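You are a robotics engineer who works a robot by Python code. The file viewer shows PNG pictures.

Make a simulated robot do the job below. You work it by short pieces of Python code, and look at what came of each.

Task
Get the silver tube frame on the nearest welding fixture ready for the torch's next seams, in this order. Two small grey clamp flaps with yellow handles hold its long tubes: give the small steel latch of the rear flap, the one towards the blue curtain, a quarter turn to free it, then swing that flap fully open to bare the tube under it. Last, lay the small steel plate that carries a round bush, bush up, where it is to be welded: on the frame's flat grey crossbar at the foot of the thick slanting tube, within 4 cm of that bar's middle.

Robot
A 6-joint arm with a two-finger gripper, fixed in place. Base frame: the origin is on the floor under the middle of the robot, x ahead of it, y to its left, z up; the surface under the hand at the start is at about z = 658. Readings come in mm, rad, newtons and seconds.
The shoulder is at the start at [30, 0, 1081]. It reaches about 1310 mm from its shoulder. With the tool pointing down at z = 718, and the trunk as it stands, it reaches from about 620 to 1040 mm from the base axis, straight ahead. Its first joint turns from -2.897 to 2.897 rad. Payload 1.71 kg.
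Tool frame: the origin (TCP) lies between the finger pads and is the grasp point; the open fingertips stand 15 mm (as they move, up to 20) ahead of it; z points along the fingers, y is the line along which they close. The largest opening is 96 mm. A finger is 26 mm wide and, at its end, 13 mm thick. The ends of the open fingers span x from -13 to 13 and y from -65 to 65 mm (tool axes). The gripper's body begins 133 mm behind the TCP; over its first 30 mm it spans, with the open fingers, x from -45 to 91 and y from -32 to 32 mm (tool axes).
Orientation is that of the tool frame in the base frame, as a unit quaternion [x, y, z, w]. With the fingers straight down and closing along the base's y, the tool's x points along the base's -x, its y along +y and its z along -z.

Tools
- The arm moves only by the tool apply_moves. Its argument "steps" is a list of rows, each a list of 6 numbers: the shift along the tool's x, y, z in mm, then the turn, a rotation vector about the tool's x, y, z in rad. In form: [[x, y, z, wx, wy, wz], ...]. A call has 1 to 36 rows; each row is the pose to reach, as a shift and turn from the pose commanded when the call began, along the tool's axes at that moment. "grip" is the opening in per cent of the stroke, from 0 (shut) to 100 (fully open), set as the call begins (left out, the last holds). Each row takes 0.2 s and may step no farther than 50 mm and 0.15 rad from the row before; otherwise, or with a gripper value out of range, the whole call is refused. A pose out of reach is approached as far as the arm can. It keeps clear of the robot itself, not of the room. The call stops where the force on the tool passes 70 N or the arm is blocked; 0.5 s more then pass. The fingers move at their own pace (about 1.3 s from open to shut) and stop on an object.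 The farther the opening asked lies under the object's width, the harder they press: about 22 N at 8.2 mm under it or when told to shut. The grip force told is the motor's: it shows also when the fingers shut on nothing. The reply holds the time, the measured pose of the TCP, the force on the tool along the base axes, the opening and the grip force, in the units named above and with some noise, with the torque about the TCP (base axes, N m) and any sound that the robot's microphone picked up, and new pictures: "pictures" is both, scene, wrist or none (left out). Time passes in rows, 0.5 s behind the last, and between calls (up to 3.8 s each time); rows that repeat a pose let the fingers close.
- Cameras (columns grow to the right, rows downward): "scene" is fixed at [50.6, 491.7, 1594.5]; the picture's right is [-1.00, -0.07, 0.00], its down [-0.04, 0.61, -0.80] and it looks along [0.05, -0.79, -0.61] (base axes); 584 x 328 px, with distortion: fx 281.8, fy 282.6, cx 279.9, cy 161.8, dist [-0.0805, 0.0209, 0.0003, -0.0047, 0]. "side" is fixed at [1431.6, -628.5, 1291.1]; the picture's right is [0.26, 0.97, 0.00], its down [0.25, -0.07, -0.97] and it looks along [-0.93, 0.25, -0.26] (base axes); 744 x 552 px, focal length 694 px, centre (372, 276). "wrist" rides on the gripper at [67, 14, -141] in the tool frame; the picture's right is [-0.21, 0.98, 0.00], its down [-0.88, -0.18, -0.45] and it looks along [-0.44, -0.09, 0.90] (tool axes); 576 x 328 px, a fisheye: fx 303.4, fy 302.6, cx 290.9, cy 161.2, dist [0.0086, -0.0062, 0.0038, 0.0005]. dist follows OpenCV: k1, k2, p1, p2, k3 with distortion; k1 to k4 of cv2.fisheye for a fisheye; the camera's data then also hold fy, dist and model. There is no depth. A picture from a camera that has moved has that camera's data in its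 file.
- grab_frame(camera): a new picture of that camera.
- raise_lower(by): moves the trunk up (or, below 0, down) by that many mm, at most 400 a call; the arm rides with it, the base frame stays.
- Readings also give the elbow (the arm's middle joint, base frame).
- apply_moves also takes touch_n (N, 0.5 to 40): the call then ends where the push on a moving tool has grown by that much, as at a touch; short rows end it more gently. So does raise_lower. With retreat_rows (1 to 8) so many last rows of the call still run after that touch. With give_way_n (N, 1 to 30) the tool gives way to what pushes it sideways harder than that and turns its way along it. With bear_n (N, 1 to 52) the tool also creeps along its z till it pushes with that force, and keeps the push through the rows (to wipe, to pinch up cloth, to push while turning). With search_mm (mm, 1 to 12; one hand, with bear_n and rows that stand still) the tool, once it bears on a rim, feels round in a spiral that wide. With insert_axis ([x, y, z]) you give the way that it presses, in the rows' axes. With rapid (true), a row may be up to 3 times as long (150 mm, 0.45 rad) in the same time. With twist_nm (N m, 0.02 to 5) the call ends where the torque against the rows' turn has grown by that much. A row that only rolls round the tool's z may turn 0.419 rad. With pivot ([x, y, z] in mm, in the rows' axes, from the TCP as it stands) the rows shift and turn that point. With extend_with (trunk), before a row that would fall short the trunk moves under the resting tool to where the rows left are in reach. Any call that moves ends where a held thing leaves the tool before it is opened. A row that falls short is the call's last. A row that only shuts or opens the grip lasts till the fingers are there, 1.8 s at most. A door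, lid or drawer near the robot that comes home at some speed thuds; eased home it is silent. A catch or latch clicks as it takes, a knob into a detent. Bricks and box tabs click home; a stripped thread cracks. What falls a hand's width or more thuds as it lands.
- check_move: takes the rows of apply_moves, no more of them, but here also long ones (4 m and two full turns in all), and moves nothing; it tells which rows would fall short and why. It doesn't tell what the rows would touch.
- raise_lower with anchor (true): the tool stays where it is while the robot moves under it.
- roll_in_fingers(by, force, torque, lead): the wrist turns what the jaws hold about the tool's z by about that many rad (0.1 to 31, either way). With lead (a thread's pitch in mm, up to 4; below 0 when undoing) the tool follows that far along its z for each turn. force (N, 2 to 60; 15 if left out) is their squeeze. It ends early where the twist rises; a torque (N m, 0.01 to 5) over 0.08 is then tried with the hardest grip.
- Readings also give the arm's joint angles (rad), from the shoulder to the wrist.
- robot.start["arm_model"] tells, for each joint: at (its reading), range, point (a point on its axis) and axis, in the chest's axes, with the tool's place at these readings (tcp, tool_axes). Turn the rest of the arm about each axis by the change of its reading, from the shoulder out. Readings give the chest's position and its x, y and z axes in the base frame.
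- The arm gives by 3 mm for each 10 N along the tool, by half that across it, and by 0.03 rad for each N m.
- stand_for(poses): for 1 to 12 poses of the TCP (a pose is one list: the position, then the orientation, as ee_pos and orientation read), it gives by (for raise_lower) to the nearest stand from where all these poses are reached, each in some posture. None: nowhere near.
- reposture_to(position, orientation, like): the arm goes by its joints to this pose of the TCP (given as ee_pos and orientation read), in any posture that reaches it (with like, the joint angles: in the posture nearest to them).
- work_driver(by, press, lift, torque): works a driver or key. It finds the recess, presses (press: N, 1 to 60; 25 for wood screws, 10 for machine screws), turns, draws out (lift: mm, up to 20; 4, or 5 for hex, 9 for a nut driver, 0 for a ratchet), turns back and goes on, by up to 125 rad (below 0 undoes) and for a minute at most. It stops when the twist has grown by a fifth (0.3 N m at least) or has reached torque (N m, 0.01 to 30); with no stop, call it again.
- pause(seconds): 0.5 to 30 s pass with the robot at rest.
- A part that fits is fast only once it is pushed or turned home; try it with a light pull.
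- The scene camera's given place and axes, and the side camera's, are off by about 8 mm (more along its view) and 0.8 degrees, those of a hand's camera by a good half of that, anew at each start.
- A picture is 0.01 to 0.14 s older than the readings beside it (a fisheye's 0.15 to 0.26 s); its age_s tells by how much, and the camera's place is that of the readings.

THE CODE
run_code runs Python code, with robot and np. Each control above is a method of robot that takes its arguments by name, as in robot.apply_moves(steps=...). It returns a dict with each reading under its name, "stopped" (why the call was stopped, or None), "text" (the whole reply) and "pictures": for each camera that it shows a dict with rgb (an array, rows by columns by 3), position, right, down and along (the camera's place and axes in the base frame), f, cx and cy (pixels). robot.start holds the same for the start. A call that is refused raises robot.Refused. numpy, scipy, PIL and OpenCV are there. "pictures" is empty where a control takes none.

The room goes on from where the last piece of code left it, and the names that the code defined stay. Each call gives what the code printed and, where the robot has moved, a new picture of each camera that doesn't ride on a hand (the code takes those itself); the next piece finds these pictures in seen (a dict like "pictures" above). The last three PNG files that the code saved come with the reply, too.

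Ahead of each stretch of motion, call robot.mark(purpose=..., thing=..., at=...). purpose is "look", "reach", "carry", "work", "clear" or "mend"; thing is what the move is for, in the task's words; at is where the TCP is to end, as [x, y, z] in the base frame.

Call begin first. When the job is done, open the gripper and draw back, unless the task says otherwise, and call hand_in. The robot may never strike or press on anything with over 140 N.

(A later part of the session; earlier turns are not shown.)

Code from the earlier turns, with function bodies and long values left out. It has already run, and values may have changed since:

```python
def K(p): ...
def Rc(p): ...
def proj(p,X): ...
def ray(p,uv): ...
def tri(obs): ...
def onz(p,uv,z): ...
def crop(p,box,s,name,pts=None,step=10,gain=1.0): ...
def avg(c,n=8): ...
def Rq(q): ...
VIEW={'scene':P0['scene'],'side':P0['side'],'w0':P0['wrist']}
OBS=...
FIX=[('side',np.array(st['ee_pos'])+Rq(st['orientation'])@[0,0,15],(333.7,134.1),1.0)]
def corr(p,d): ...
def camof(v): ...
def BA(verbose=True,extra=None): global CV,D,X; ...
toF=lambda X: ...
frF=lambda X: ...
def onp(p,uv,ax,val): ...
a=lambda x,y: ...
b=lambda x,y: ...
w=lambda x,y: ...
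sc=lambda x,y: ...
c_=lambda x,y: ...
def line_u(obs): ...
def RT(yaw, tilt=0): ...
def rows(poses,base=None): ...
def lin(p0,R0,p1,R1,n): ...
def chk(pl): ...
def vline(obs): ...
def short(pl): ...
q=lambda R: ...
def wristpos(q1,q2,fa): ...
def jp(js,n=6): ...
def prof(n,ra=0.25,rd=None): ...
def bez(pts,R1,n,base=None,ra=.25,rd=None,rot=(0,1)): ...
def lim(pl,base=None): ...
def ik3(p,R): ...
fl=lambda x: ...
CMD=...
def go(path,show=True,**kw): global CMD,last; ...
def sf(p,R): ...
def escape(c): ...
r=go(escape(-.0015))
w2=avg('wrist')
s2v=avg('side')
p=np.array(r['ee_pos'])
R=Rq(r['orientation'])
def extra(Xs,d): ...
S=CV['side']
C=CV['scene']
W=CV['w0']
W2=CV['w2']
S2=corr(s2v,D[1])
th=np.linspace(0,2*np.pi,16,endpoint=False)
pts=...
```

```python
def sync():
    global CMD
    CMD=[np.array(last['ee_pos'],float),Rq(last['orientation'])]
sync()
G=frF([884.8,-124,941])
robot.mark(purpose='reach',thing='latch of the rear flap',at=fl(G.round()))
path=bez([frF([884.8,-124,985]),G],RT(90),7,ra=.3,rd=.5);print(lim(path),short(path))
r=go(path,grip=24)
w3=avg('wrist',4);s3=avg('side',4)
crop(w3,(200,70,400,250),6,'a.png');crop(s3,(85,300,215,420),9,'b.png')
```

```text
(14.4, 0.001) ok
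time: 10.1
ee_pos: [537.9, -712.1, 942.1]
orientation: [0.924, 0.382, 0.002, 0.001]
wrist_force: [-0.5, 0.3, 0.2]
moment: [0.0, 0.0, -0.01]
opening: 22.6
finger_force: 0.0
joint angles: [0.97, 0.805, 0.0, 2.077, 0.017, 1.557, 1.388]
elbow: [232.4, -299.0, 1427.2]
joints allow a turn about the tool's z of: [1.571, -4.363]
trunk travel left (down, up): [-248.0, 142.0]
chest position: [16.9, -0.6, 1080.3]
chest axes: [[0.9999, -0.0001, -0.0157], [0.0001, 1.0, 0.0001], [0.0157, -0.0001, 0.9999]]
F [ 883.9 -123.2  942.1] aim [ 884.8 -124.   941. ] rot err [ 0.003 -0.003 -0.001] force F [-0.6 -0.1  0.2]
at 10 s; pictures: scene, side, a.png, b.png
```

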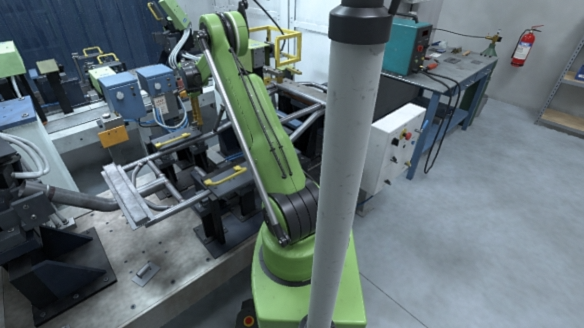

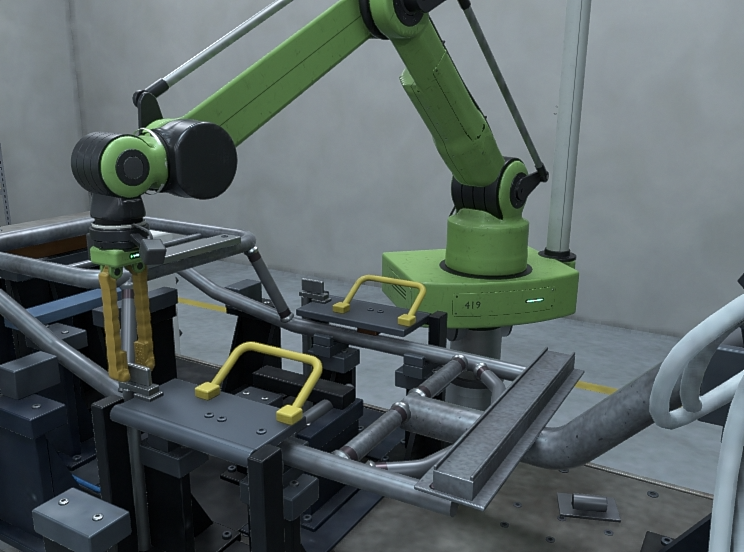

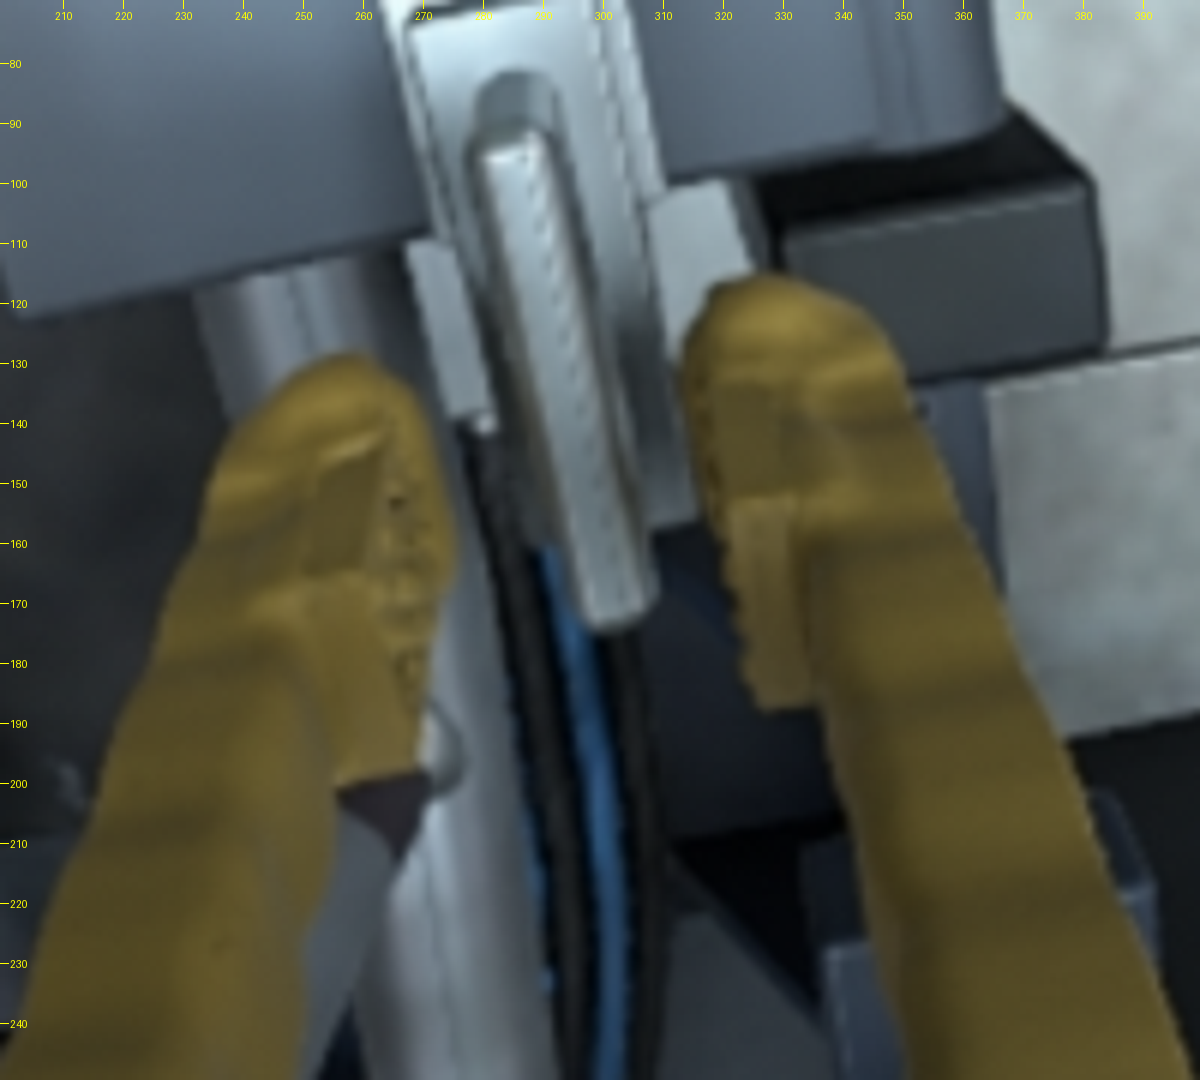

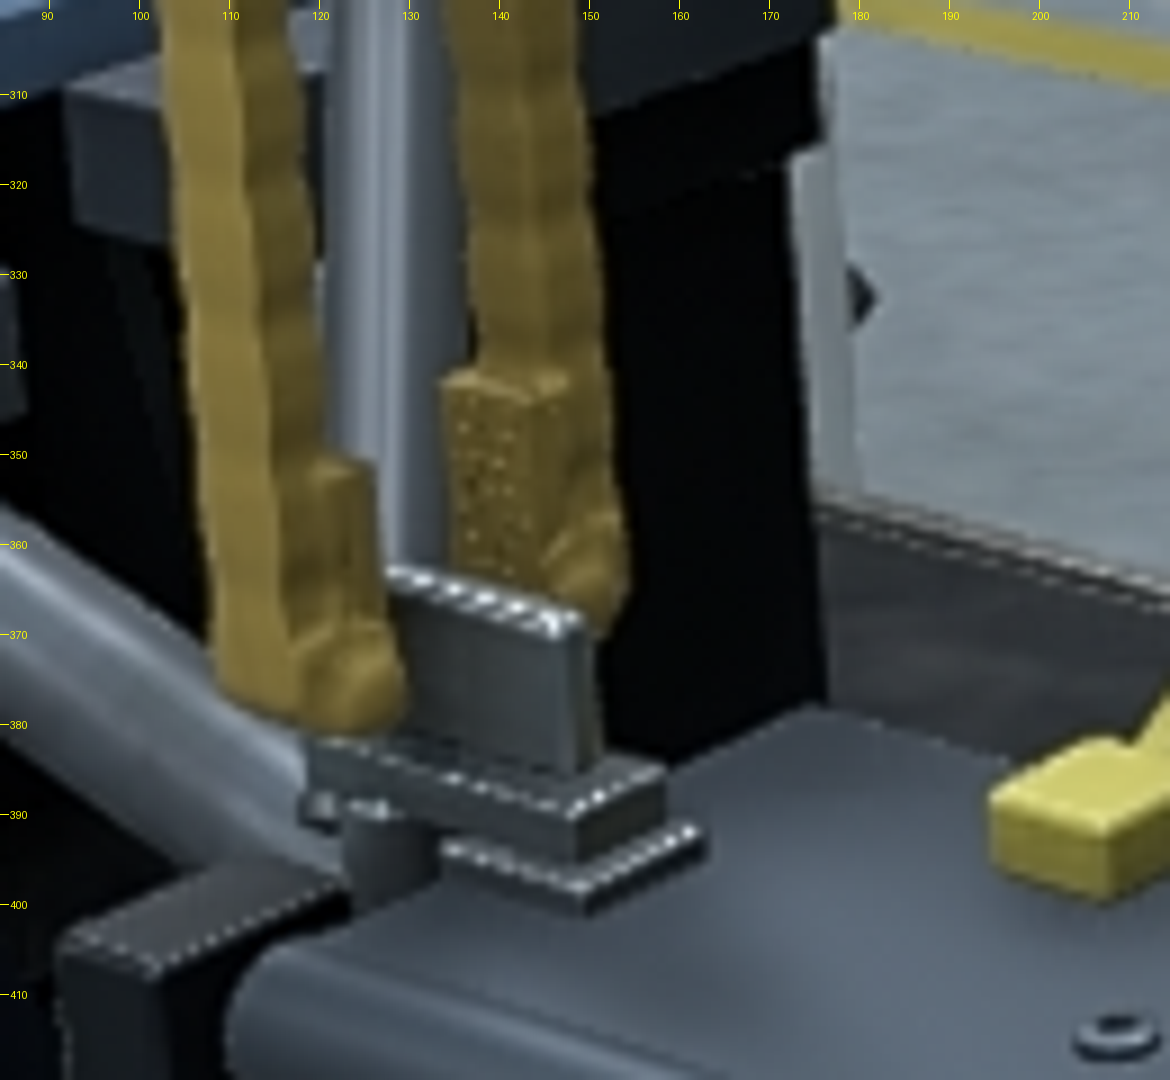

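```python
G=frF([884.8,-124.5,938])
r=go([(G,RT(90))]*4,grip=0)
if 2<r['opening']<10 and np.linalg.norm(r['wrist_force'])<12:
    piv=np.array([884.8,-130.5,938])
    def latch(ang): return (frF(piv+6*np.array([-np.sin(np.radians(ang)),np.cos(np.radians(ang)),0])),RT(90+ang))
    path=[latch(90*s) for s in prof(14,.35,.25)];print(lim(path),short(path))
    robot.mark(purpose='work',thing='latch of the rear flap',at=fl(path[-1][0].round()))
    r=go(path,twist_nm=0.45)
w4=avg('wrist',4);s4=avg('side',4)
crop(w4,(170,30,420,250),5,'a.png');crop(s4,(85,300,215,420),9,'b.png')
```

```text
time: 11.0
ee_pos: [538.7, -715.2, 939.0]
orientation: [0.924, 0.382, 0.004, 0.004]
wrist_force: [6.0, -7.5, 2.4]
mean force: [4.77, -5.98, 1.89]
moment: [-0.09, -0.06, 0.01]
opening: 8.0
finger_force: 21.9
joint angles: [0.97, 0.81, 0.0, 2.08, 0.017, 1.553, 1.388]
elbow: [233.7, -297.9, 1425.4]
joints allow a turn about the tool's z of: [1.571, -4.363]
trunk travel left (down, up): [-248.0, 142.0]
chest position: [17.1, -0.8, 1080.3]
chest axes: [[0.9999, -0.0001, -0.0159], [0.0001, 1.0, 0.0003], [0.0159, -0.0004, 0.9999]]
F [ 886.6 -124.8  939. ] aim [ 884.8 -124.5  938. ] rot err [ 0.004 -0.01  -0.001] force F [ 9.5 -1.1  2.4]
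(0.9, 0.143) ok
time: 12.4
ee_pos: [538.2, -715.7, 939.1]
orientation: [0.886, 0.463, 0.001, 0.006]
wrist_force: [1.4, -3.9, 0.2]
moment: [-0.03, -0.04, -0.29]
opening: 10.4
finger_force: 22.3
joint angles: [0.97, 0.808, 0.0, 2.082, 0.014, 1.55, 1.208]
elbow: [235.5, -296.5, 1426.4]
joints allow a turn about the tool's z of: [1.745, -4.189]
trunk travel left (down, up): [-248.0, 142.0]
chest position: [16.9, -0.7, 1080.3]
chest axes: [[0.9999, -0.0001, -0.0157], [0.0001, 1.0, 0.0002], [0.0157, -0.0002, 0.9999]]
stopped in row 4: the torque grew by the amount asked; the commanded pose is now the measured one
F [ 886.6 -125.5  939.1] aim [ 878.8 -130.5  938. ] rot err [ 0.007 -0.011 -1.393] force F [ 3.7 -1.8  0.2]
at 12 s; pictures: scene, side, a.png, b.png
```

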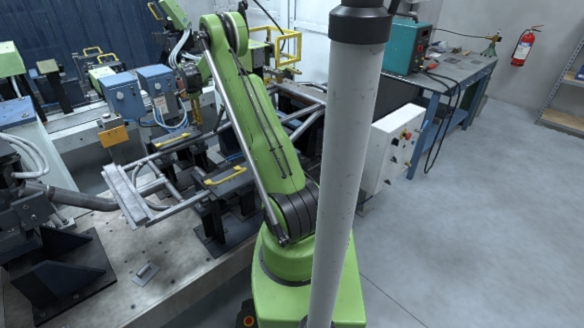

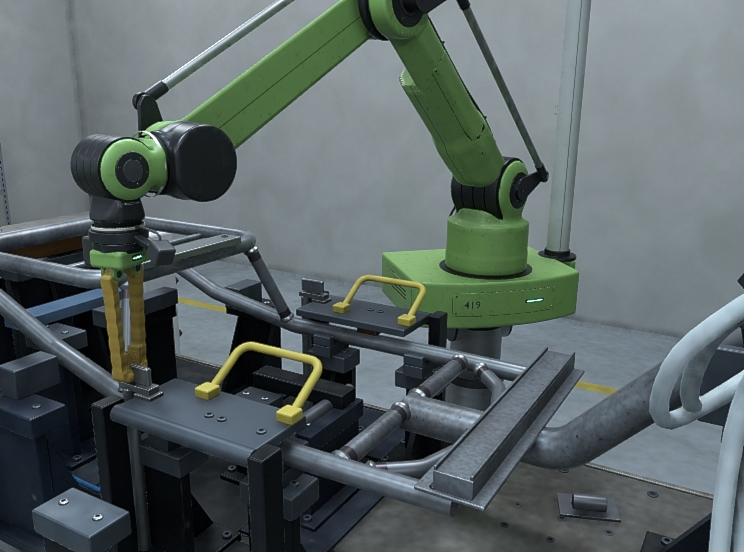

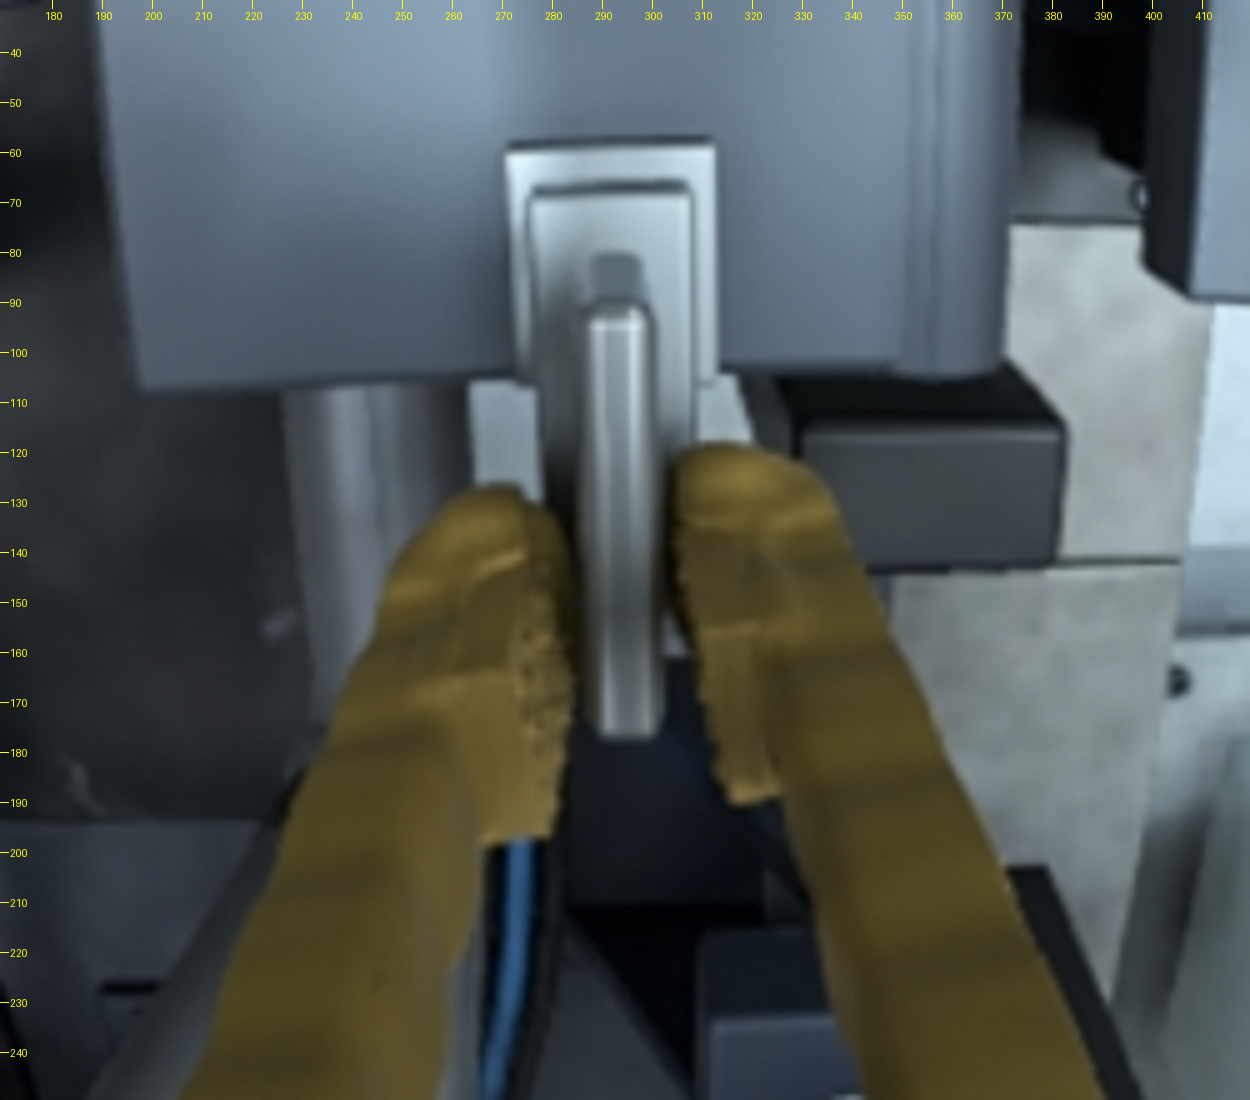

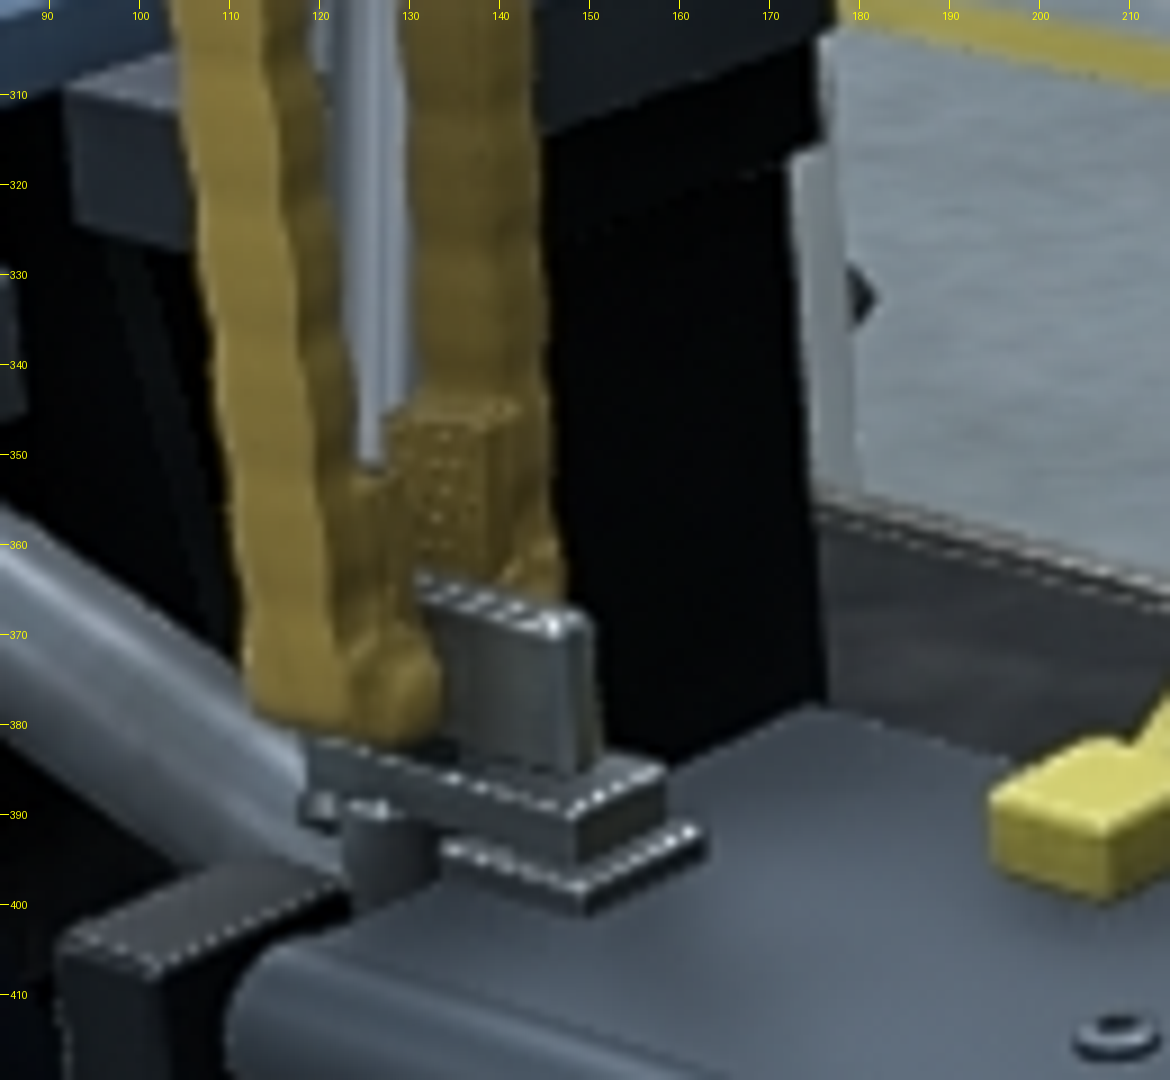

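```python
piv=np.array([886.3,-130.8,939])
path=[latch(10.2-100.2*s) for s in prof(15,.3,.25)];print(lim(path),short(path))
robot.mark(purpose='work',thing='latch of the rear flap',at=fl(path[-1][0].round()))
r=go(path,twist_nm=0.7)
w4=avg('wrist',4);s4=avg('side',4)
crop(w4,(170,30,420,250),5,'a.png');crop(s4,(70,300,200,420),9,'b.png')
```

```text
(1.4, 0.146) ok
time: 15.6
ee_pos: [538.8, -720.9, 939.0]
orientation: [0.925, -0.379, 0.0, -0.002]
wrist_force: [2.8, -1.0, 0.6]
moment: [-0.01, -0.04, 0.19]
opening: 8.3
finger_force: 21.8
joint angles: [0.976, 0.826, 0.0, 2.065, 0.016, 1.564, 2.943]
elbow: [237.6, -304.4, 1416.6]
joints allow a turn about the tool's z of: [0.0, -5.934]
trunk travel left (down, up): [-248.0, 142.0]
chest position: [17.0, -0.6, 1080.3]
chest axes: [[0.9999, 0.0, -0.0159], [0.0, 1.0, 0.0001], [0.0159, -0.0001, 0.9999]]
F [ 890.7 -128.8  939. ] aim [ 892.3 -130.8  939. ] rot err [0.004 0.002 0.008] force F [2.7 1.3 0.6]
at 16 s; pictures: scene, side, a.png, b.png
```

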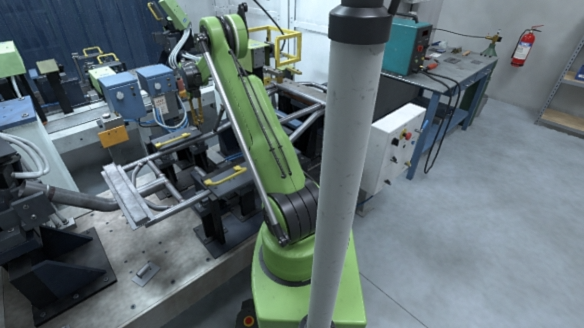

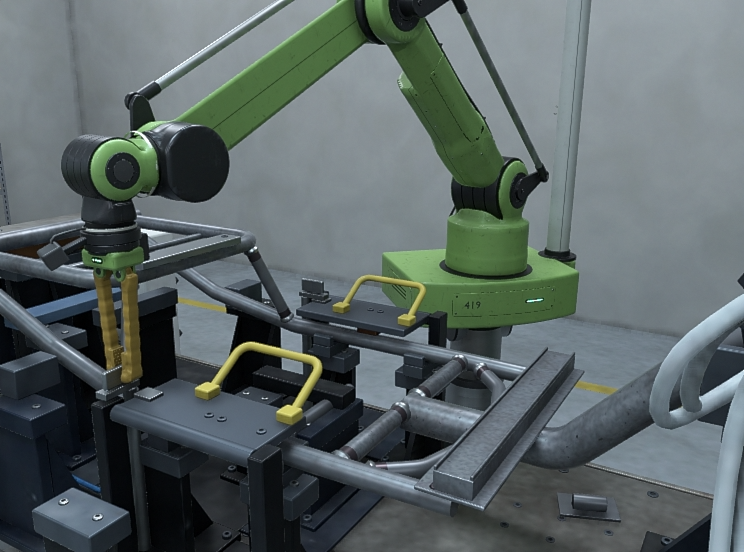

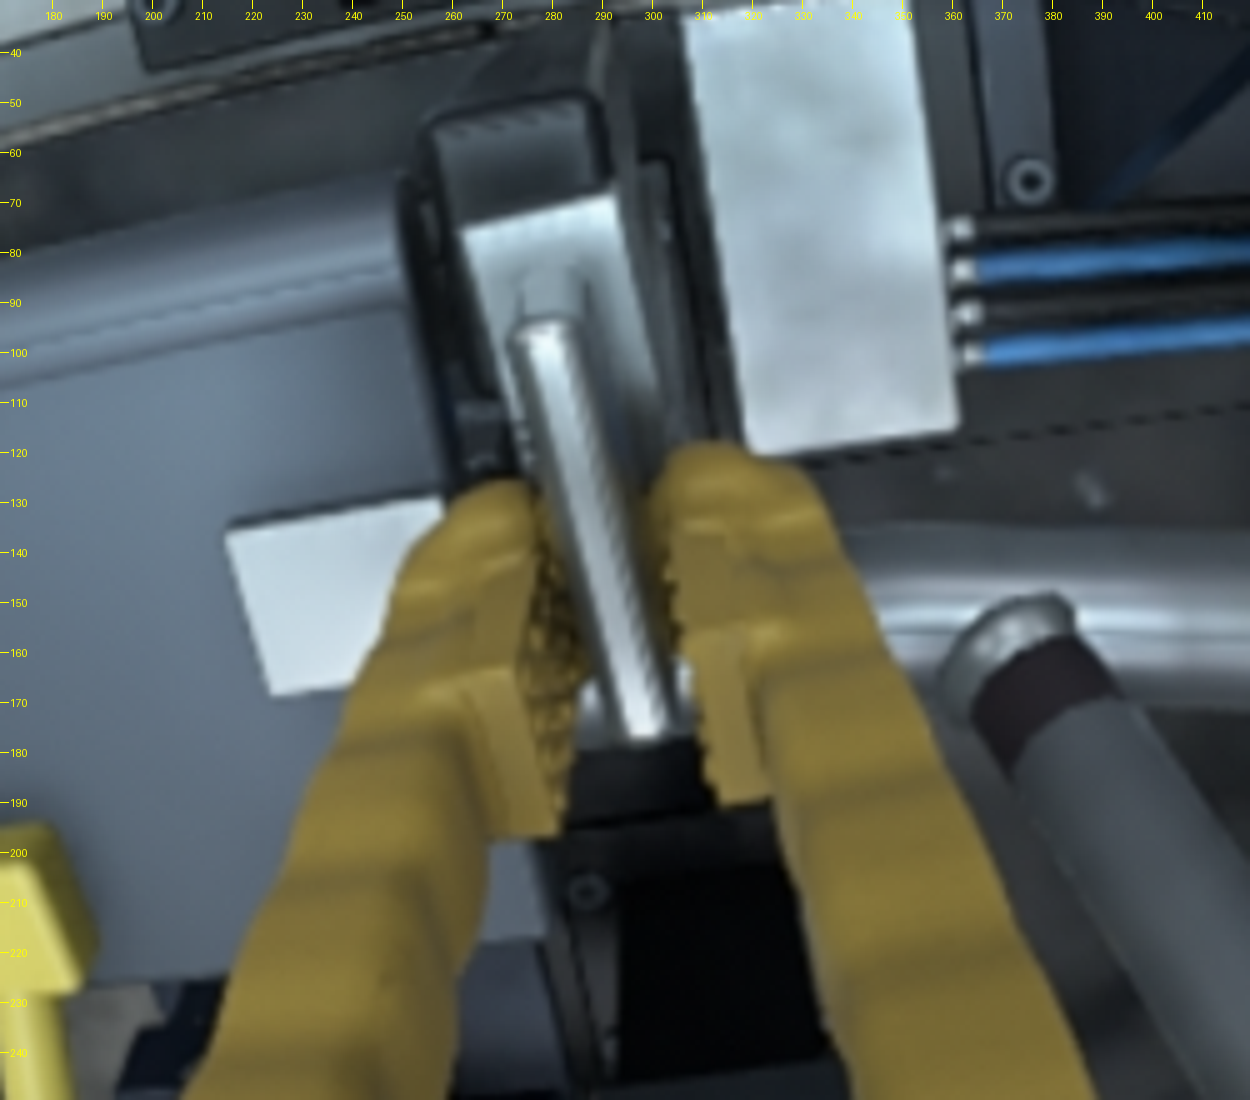

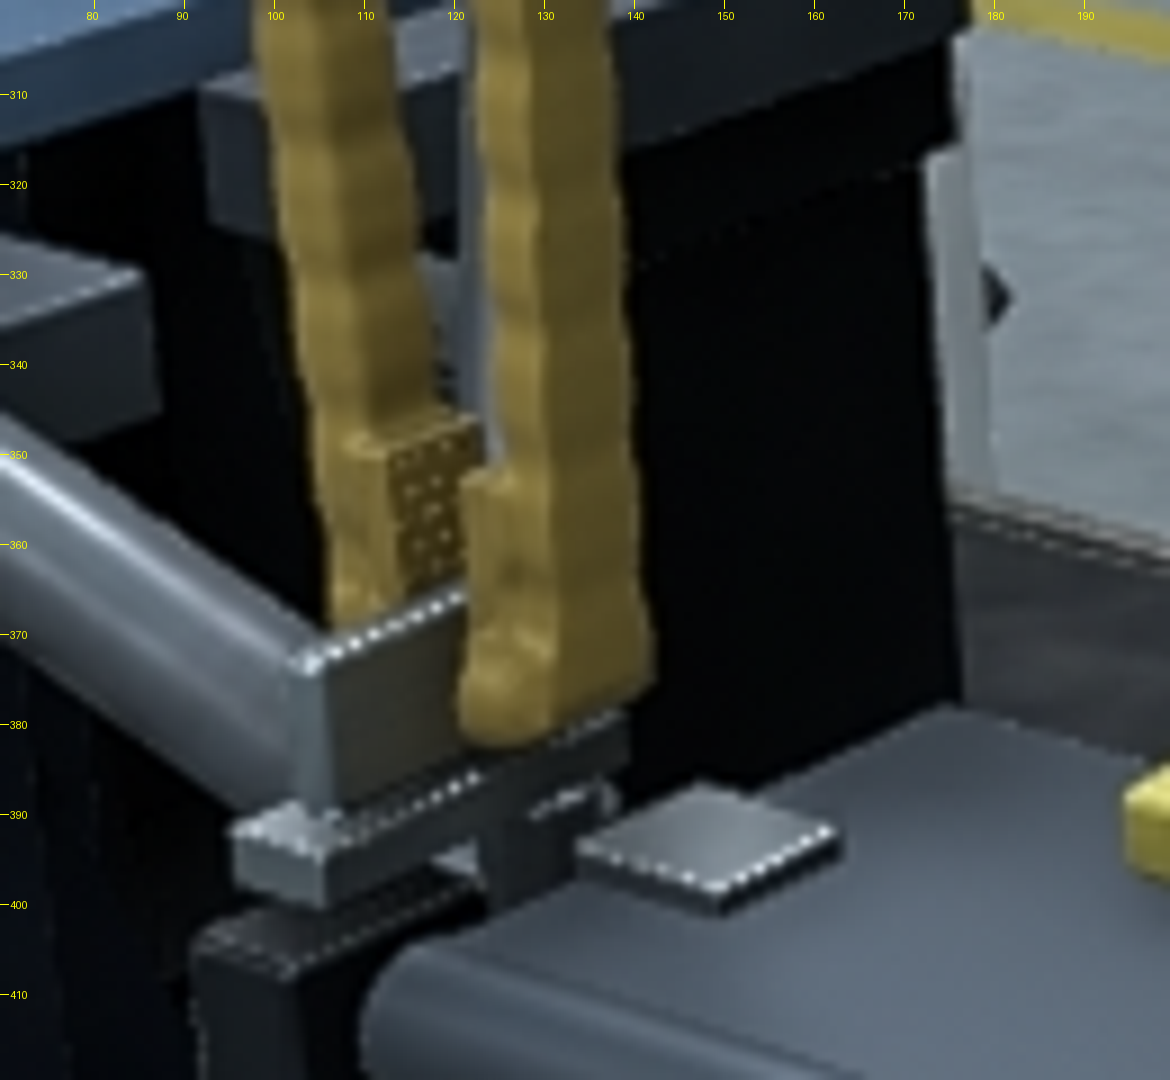

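```python
hv,hz=923.8,894.5; bv,bz=775.6,954.4; ub=34
Rb=np.hypot(hv-bv,bz-hz);a0=np.degrees(np.arctan2(bz-hz,hv-bv));print(Rb,a0)
def hpose(ang,tilt,deep=6):
    t=np.radians(a0+ang);R=RT(90,tilt)
    return (frF([hv-Rb*np.cos(t),ub,hz+Rb*np.sin(t)])+R[:,2]*deep,R)
up=(CMD[0]+[0,0,60],CMD[1])
for ang in [50,70,80,90,100,110,120,130,150]:
    print(ang,toF(hpose(ang,0)[0]),[(t,short([up,hpose(45,-10),hpose(ang,t)])[:2]) for t in (10,5,0,-5,-10,-15,-20,-25,-30)])
```

```text
159.84758365392946 22.007747948987397
50 [ 874.4   34.  1040.5] [(10, 'ok'), (5, 'ok'), (0, 'ok'), (-5, 'ok'), (-10, 'ok'), (-15, 'ok'), (-20, 'ok'), (-25, 'ok'), (-30, 'ok')]
70 [ 929.4   34.  1048.2] [(10, 'ok'), (5, 'ok'), (0, 'ok'), (-5, 'ok'), (-10, 'ok'), (-15, 'ok'), (-20, 'ok'), (-25, 'ok'), (-30, 'ok')]
80 [ 957.1   34.  1044.9] [(10, 'ok'), (5, 'ok'), (0, 'ok'), (-5, 'ok'), (-10, 'ok'), (-15, 'ok'), (-20, 'ok'), (-25, 'ok'), (-30, 'ok')]
90 [ 983.7   34.  1036.7] [(10, 'ok'), (5, 'ok'), (0, 'ok'), (-5, 'ok'), (-10, 'ok'), (-15, 'ok'), (-20, 'ok'), (-25, 'ok'), (-30, 'ok')]
100 [1008.5   34.  1024. ] [(10, 'ok'), (5, 'ok'), (0, 'ok'), (-5, 'ok'), (-10, 'ok'), (-15, 'ok'), (-20, 'ok'), (-25, 'ok'), (-30, 'ok')]
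110 [1030.8   34.  1007.3] [(10, 'ro'), (5, 'ok'), (0, 'ok'), (-5, 'ok'), (-10, 'ok'), (-15, 'ok'), (-20, 'ok'), (-25, 'ok'), (-30, 'ok')]
120 [1049.8   34.   986.9] [(10, 'ro'), (5, 'ok'), (0, 'ok'), (-5, 'ok'), (-10, 'ok'), (-15, 'ok'), (-20, 'ok'), (-25, 'ok'), (-30, 'ok')]
130 [1064.9   34.   963.5] [(10, 'ro'), (5, 'ro'), (0, 'ok'), (-5, 'ok'), (-10, 'ok'), (-15, 'ok'), (-20, 'ok'), (-25, 'ok'), (-30, 'ok')]
150 [1082.1   34.   910.7] [(10, 'ro'), (5, 'ro'), (0, 'ok'), (-5, 'ok'), (-10, 'ok'), (-15, 'ok'), (-20, 'ok'), (-25, 'ok'), (-30, 'ok')]
at 16 s; pictures: scene, side
```

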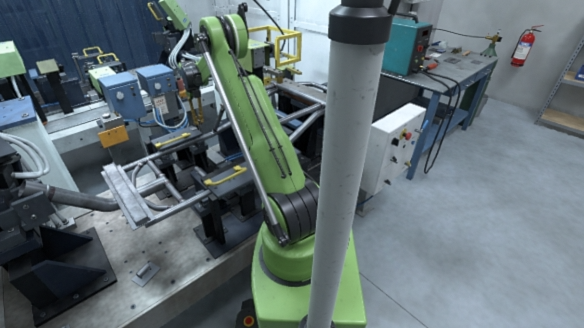

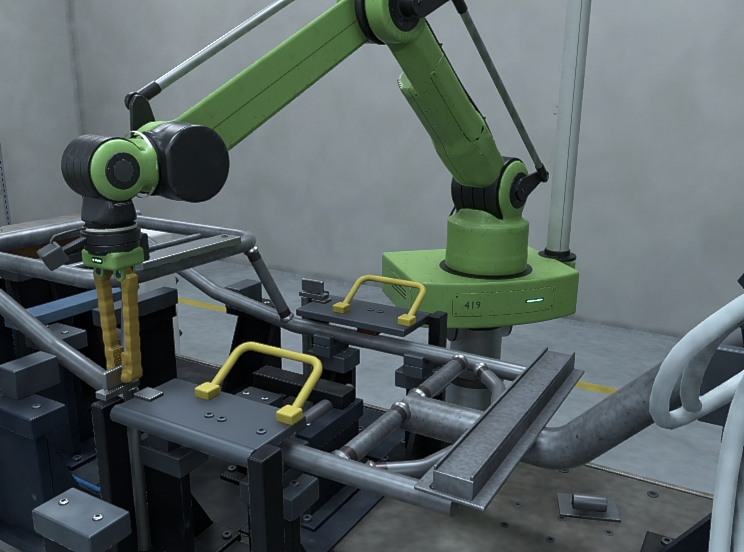

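```python
p0=CMD[0].copy();R0=CMD[1].copy()
Gh,Rh=hpose(0,-35)
path=[(p0,R0)]*2+bez([p0+[0,0,130],Gh-Rh[:,2]*130,Gh-Rh[:,2]*90,Gh],Rh,21,rot=(.11,.86),ra=.15,rd=.25)
print(lim(path),short(path));print(np.array([toF(p) for p,_ in path]))
if short(path)=='ok' and lim(path)[1]<=.15:
    robot.mark(purpose='reach',thing='yellow handle of the rear flap',at=fl(Gh.round()))
    r=go(path,grip=40)
    w5=avg('wrist',4);s5=avg('side',4)
    crop(w5,(120,0,500,328),3,'a.png',step=20);crop(s5,(80,280,340,470),5,'b.png')
```

```text
(19.2, 0.123) ok
[[ 892.3 -130.8  939. ]
 [ 892.3 -130.8  939. ]
 [ 892.2 -130.7  943.7]
 [ 890.9 -129.6  956.5]
 [ 886.6 -125.7  973.5]
 [ 878.9 -118.9  989.6]
 [ 868.7 -109.8 1003.1]
 [ 857.1  -99.2 1014. ]
 [ 844.4  -87.6 1022.6]
 [ 831.2  -75.3 1029.1]
 [ 817.7  -62.5 1033.8]
 [ 804.1  -49.3 1036.9]
 [ 790.6  -35.7 1038.2]
 [ 777.4  -21.8 1037.7]
 [ 764.9   -7.5 1034.8]
 [ 754.1    6.9 1028.5]
 [ 747.5   20.4 1016.8]
 [ 749.2   29.2 1000.1]
 [ 756.7   32.7  983.5]
 [ 765.4   33.8  969.4]
 [ 772.7   34.   958.6]
 [ 777.4   34.   951.8]
 [ 779.    34.   949.5]]
time: 21.2
ee_pos: [573.2, -524.3, 951.2]
orientation: [0.88, 0.367, 0.115, 0.277]
wrist_force: [-0.3, 0.3, -0.5]
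moment: [-0.01, 0.03, -0.02]
opening: 38.5
finger_force: 0.0
joint angles: [0.785, 0.449, 0.0, 2.487, 0.016, 0.951, 1.562]
elbow: [182.1, -152.4, 1530.8]
joints allow a turn about the tool's z of: [1.396, -4.538]
trunk travel left (down, up): [-248.0, 142.0]
chest position: [16.9, -0.6, 1080.3]
chest axes: [[0.9999, 0.0, -0.0157], [0.0, 1.0, 0.0001], [0.0157, -0.0001, 0.9999]]
F [776.   34.6 951.2] aim [779.   34.  949.5] rot err [-0.001  0.001  0.005] force F [-0.4  0.  -0.5]
at 21 s; pictures: scene, side, a.png, b.png
```

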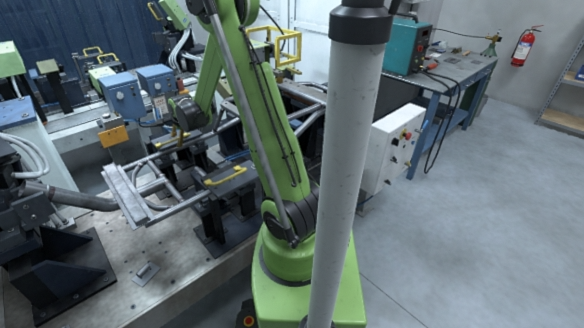

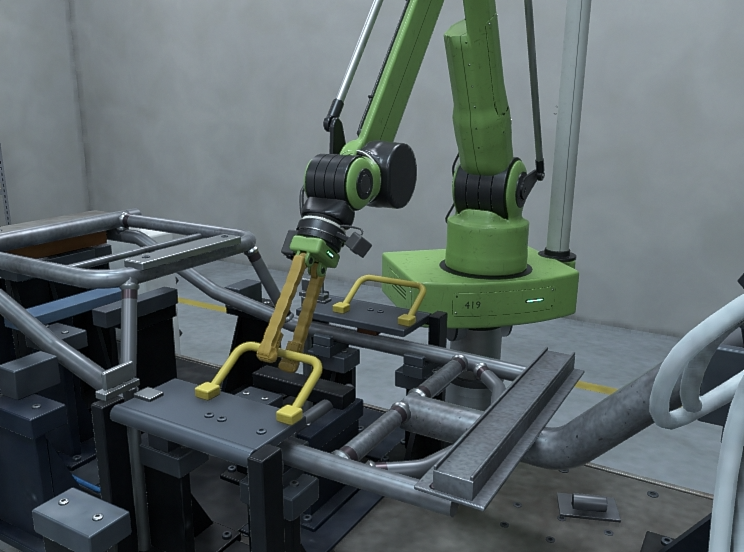

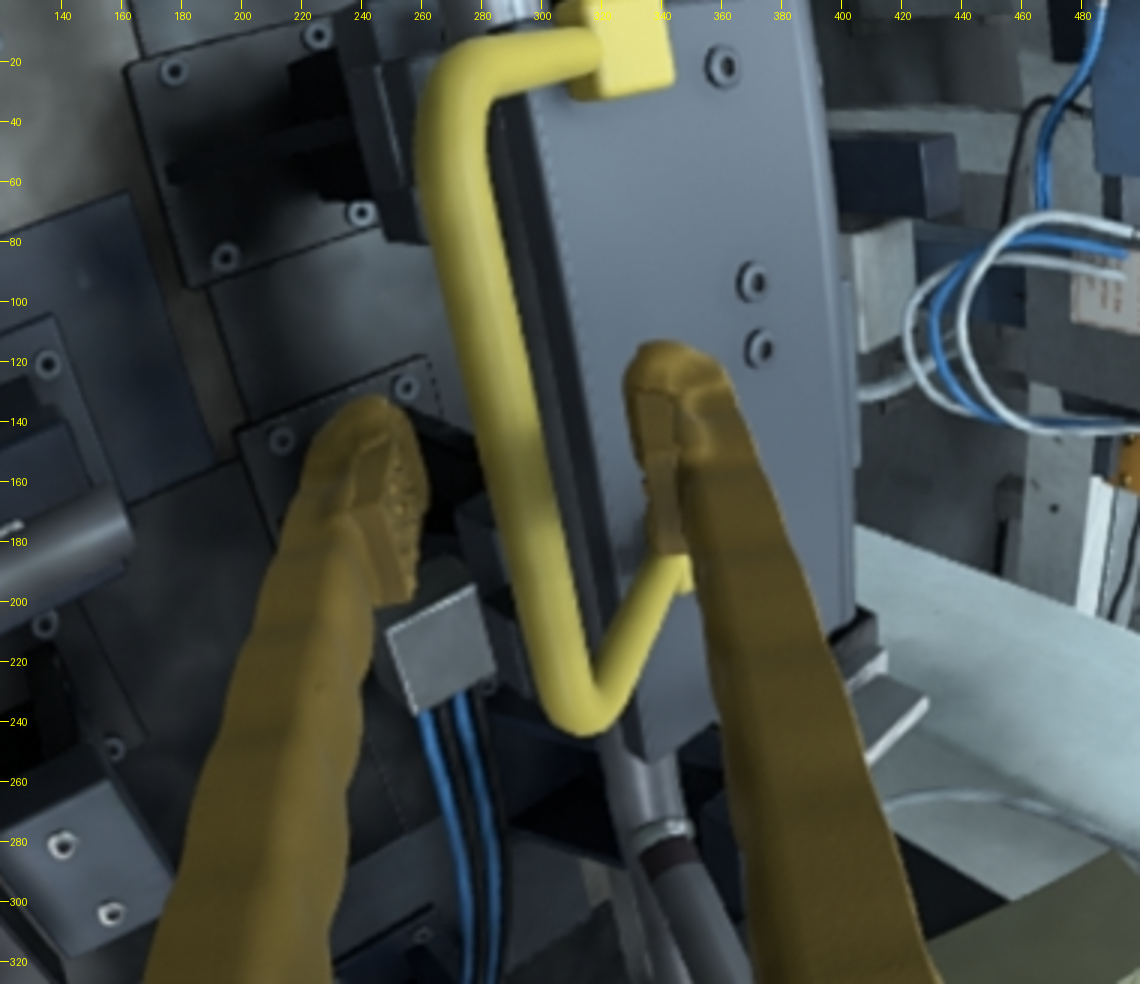

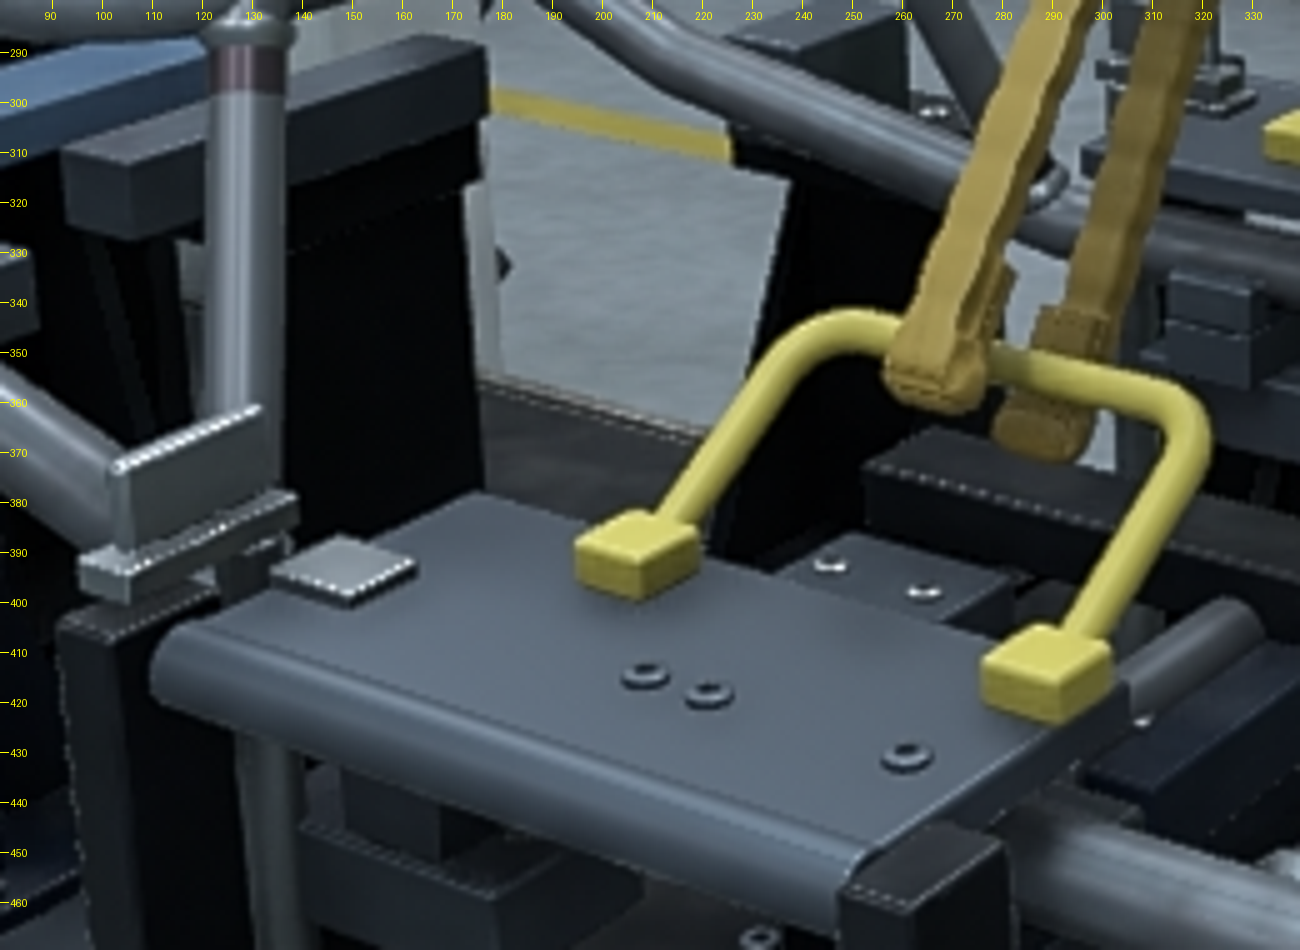

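```python
sync()
W5=corr(w5,D[2])
print('bar',line_u([(S,a(1030,167)),(S,a(1280,226)),(W2,(111.5,5)),(W5,(281,100)),(W5,(294.5,160))]))
r=go([hpose(0,-35)]*4,grip=0)
if 6<r['opening']<16 and np.linalg.norm(r['wrist_force'])<15:
    tl=lambda ang:-35*(1-min(ang/80,1))**2
    path=[hpose(80*s,tl(80*s)) for s in prof(17,.3,.3)];print(lim(path),short(path))
    robot.mark(purpose='work',thing='rear flap',at=fl(hpose(105,0)[0].round()))
    r=go(path)
w6=avg('wrist',4);s6=avg('side',4)
crop(w6,(0,0,576,328),2,'a.png',step=20);crop(s6,(60,230,340,480),4,'b.png')
```

```text
bar (array([774.3, 953.5]), array([ 0.3,  0.1, -0.4,  0.1,  0.1]))
time: 22.1
ee_pos: [574.2, -526.0, 948.9]
orientation: [0.88, 0.367, 0.115, 0.277]
wrist_force: [-3.4, 1.1, -0.2]
mean force: [-1.09, 0.9, -0.04]
moment: [-0.01, 0.01, -0.02]
opening: 6.4
finger_force: 17.5
joint angles: [0.787, 0.456, 0.0, 2.489, 0.016, 0.951, 1.562]
elbow: [185.1, -154.7, 1529.9]
joints allow a turn about the tool's z of: [1.396, -4.538]
trunk travel left (down, up): [-248.0, 142.0]
chest position: [16.7, -0.5, 1080.3]
chest axes: [[0.9999, 0.0, -0.0156], [0.0, 1.0, 0.0], [0.0156, 0.0, 0.9999]]
F [778.   34.1 948.9] aim [779.   34.  949.5] rot err [-0.001  0.001  0.005] force F [-3.2 -1.6 -0.2]
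(16.6, 0.072) ok
time: 25.9
ee_pos: [700.2, -653.4, 1044.0]
orientation: [0.924, 0.382, 0.0, -0.001]
wrist_force: [-0.8, -0.9, 0.5]
moment: [0.08, 0.12, 0.02]
opening: 5.9
finger_force: 21.3
joint angles: [0.787, 0.845, 0.0, 1.801, 0.012, 1.56, 1.571]
elbow: [292.9, -261.8, 1414.4]
joints allow a turn about the tool's z of: [1.396, -4.538]
trunk travel left (down, up): [-248.0, 142.0]
chest position: [16.9, -0.7, 1080.3]
chest axes: [[0.9999, 0.0, -0.0158], [0.0, 1.0, 0.0002], [0.0158, -0.0002, 0.9999]]
F [ 957.1   33.1 1044. ] aim [ 957.1   34.  1044.9] rot err [ 0.001  0.002 -0.001] force F [ 0.1 -1.2  0.5]
at 26 s; pictures: scene, side, a.png, b.png
```

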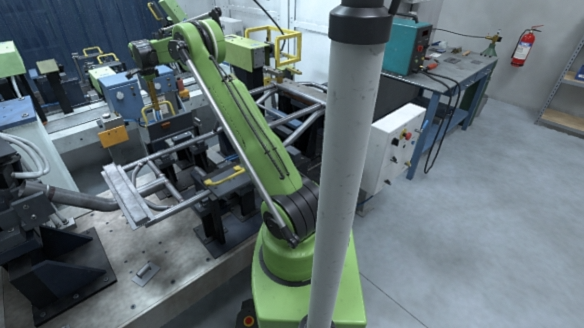

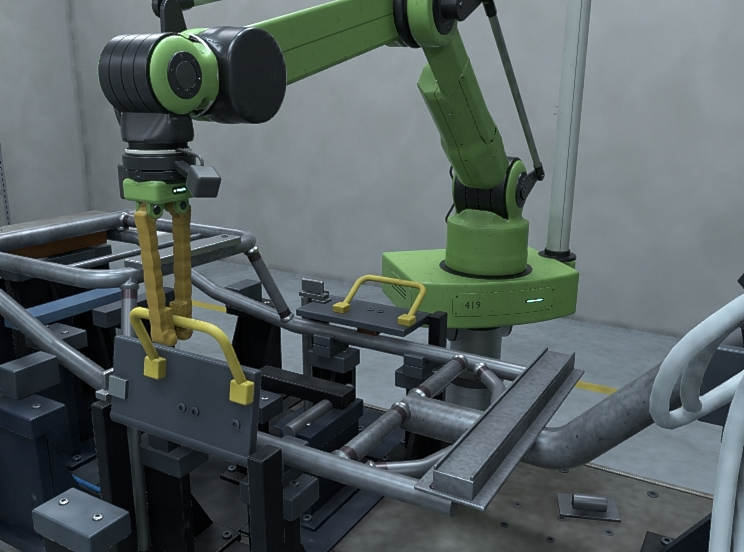

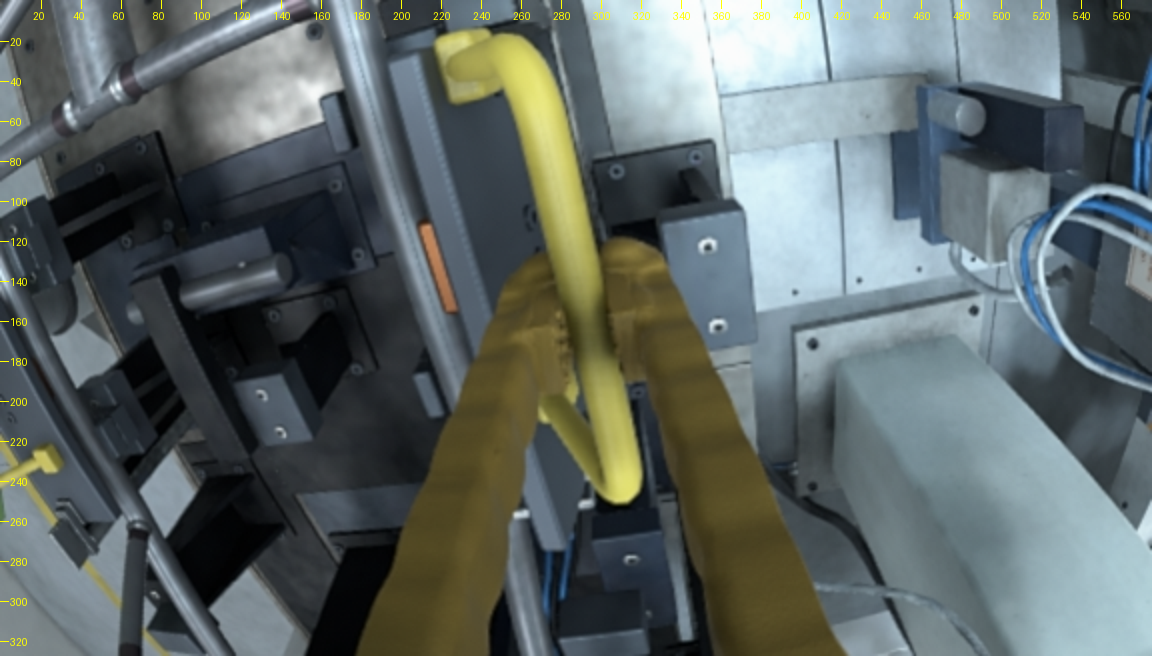

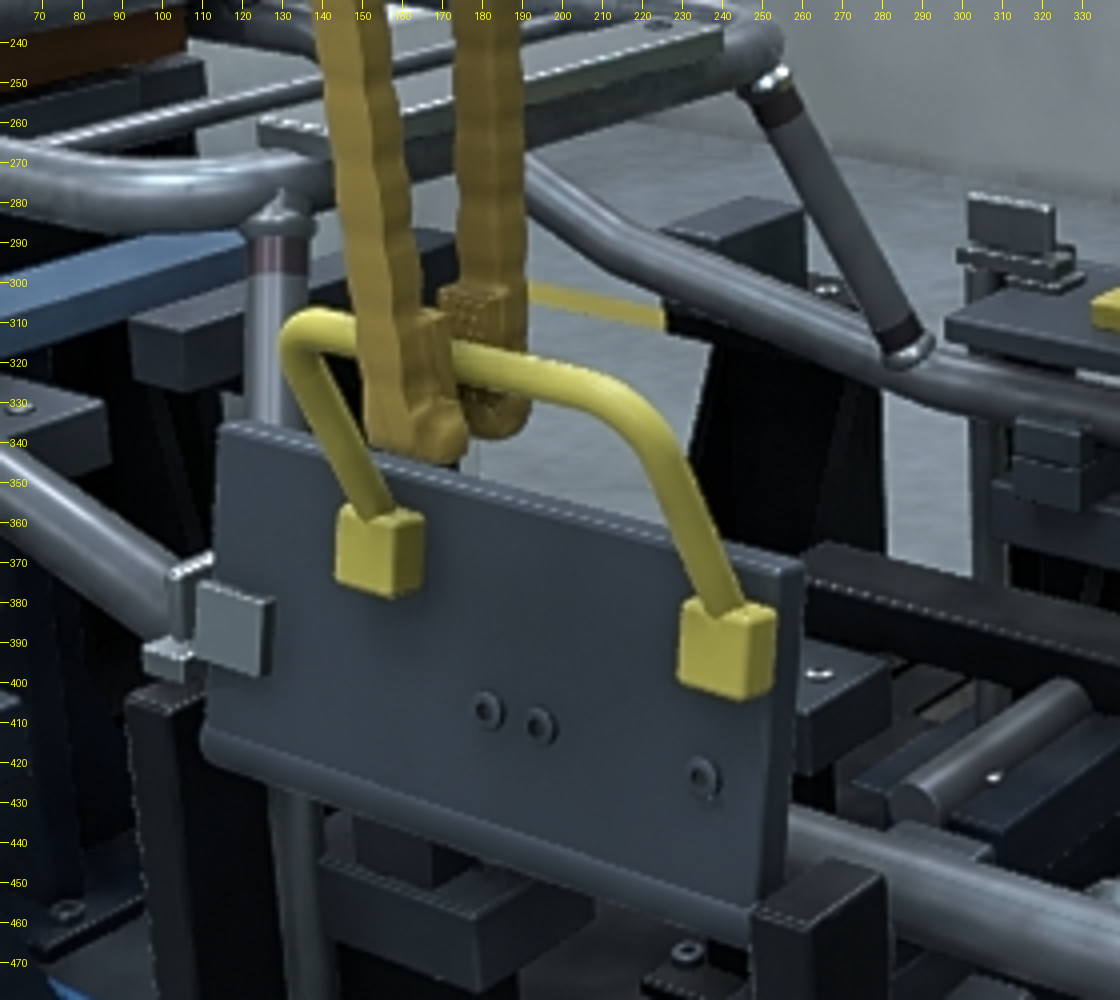

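```python
path=[hpose(ang,0) for ang in np.linspace(80,135,32)[1:]];print(lim(path),short(path))
r=go(path,touch_n=9)
pF=toF(r['ee_pos']);print('angle',np.degrees(np.arctan2(pF[2]+6-hz,hv-pF[0]))-a0)
w6=avg('wrist',4);s6=avg('side',4)
crop(w6,(0,0,576,328),2,'a.png',step=20);crop(s6,(20,280,300,500),4,'b.png')
```

```text
(4.9, 0.0) ok
time: 29.5
ee_pos: [744.8, -697.4, 1015.8]
orientation: [0.925, 0.381, 0.0, 0.001]
wrist_force: [0.2, -0.3, 0.4]
moment: [-0.11, 0.13, -0.03]
opening: 5.9
finger_force: 21.2
joint angles: [0.787, 1.025, 0.0, 1.702, 0.012, 1.557, 1.571]
elbow: [330.4, -301.5, 1342.8]
joints allow a turn about the tool's z of: [1.396, -4.538]
trunk travel left (down, up): [-248.0, 142.0]
chest position: [17.1, -0.7, 1080.3]
chest axes: [[0.9999, 0.0, -0.0159], [0.0, 1.0, 0.0002], [0.0159, -0.0002, 0.9999]]
stopped in row 16: the force on the tool changed by as much as was asked; the commanded pose now lies on the row's line, as far along as the tool got
F [1019.8   33.5 1015.8] aim [1070.9   34.   950.9] rot err [-0.001 -0.002 -0.004] force F [ 0.4 -0.1  0.4]
angle 105.01307902283668
at 30 s; pictures: scene, side, a.png, b.png
```

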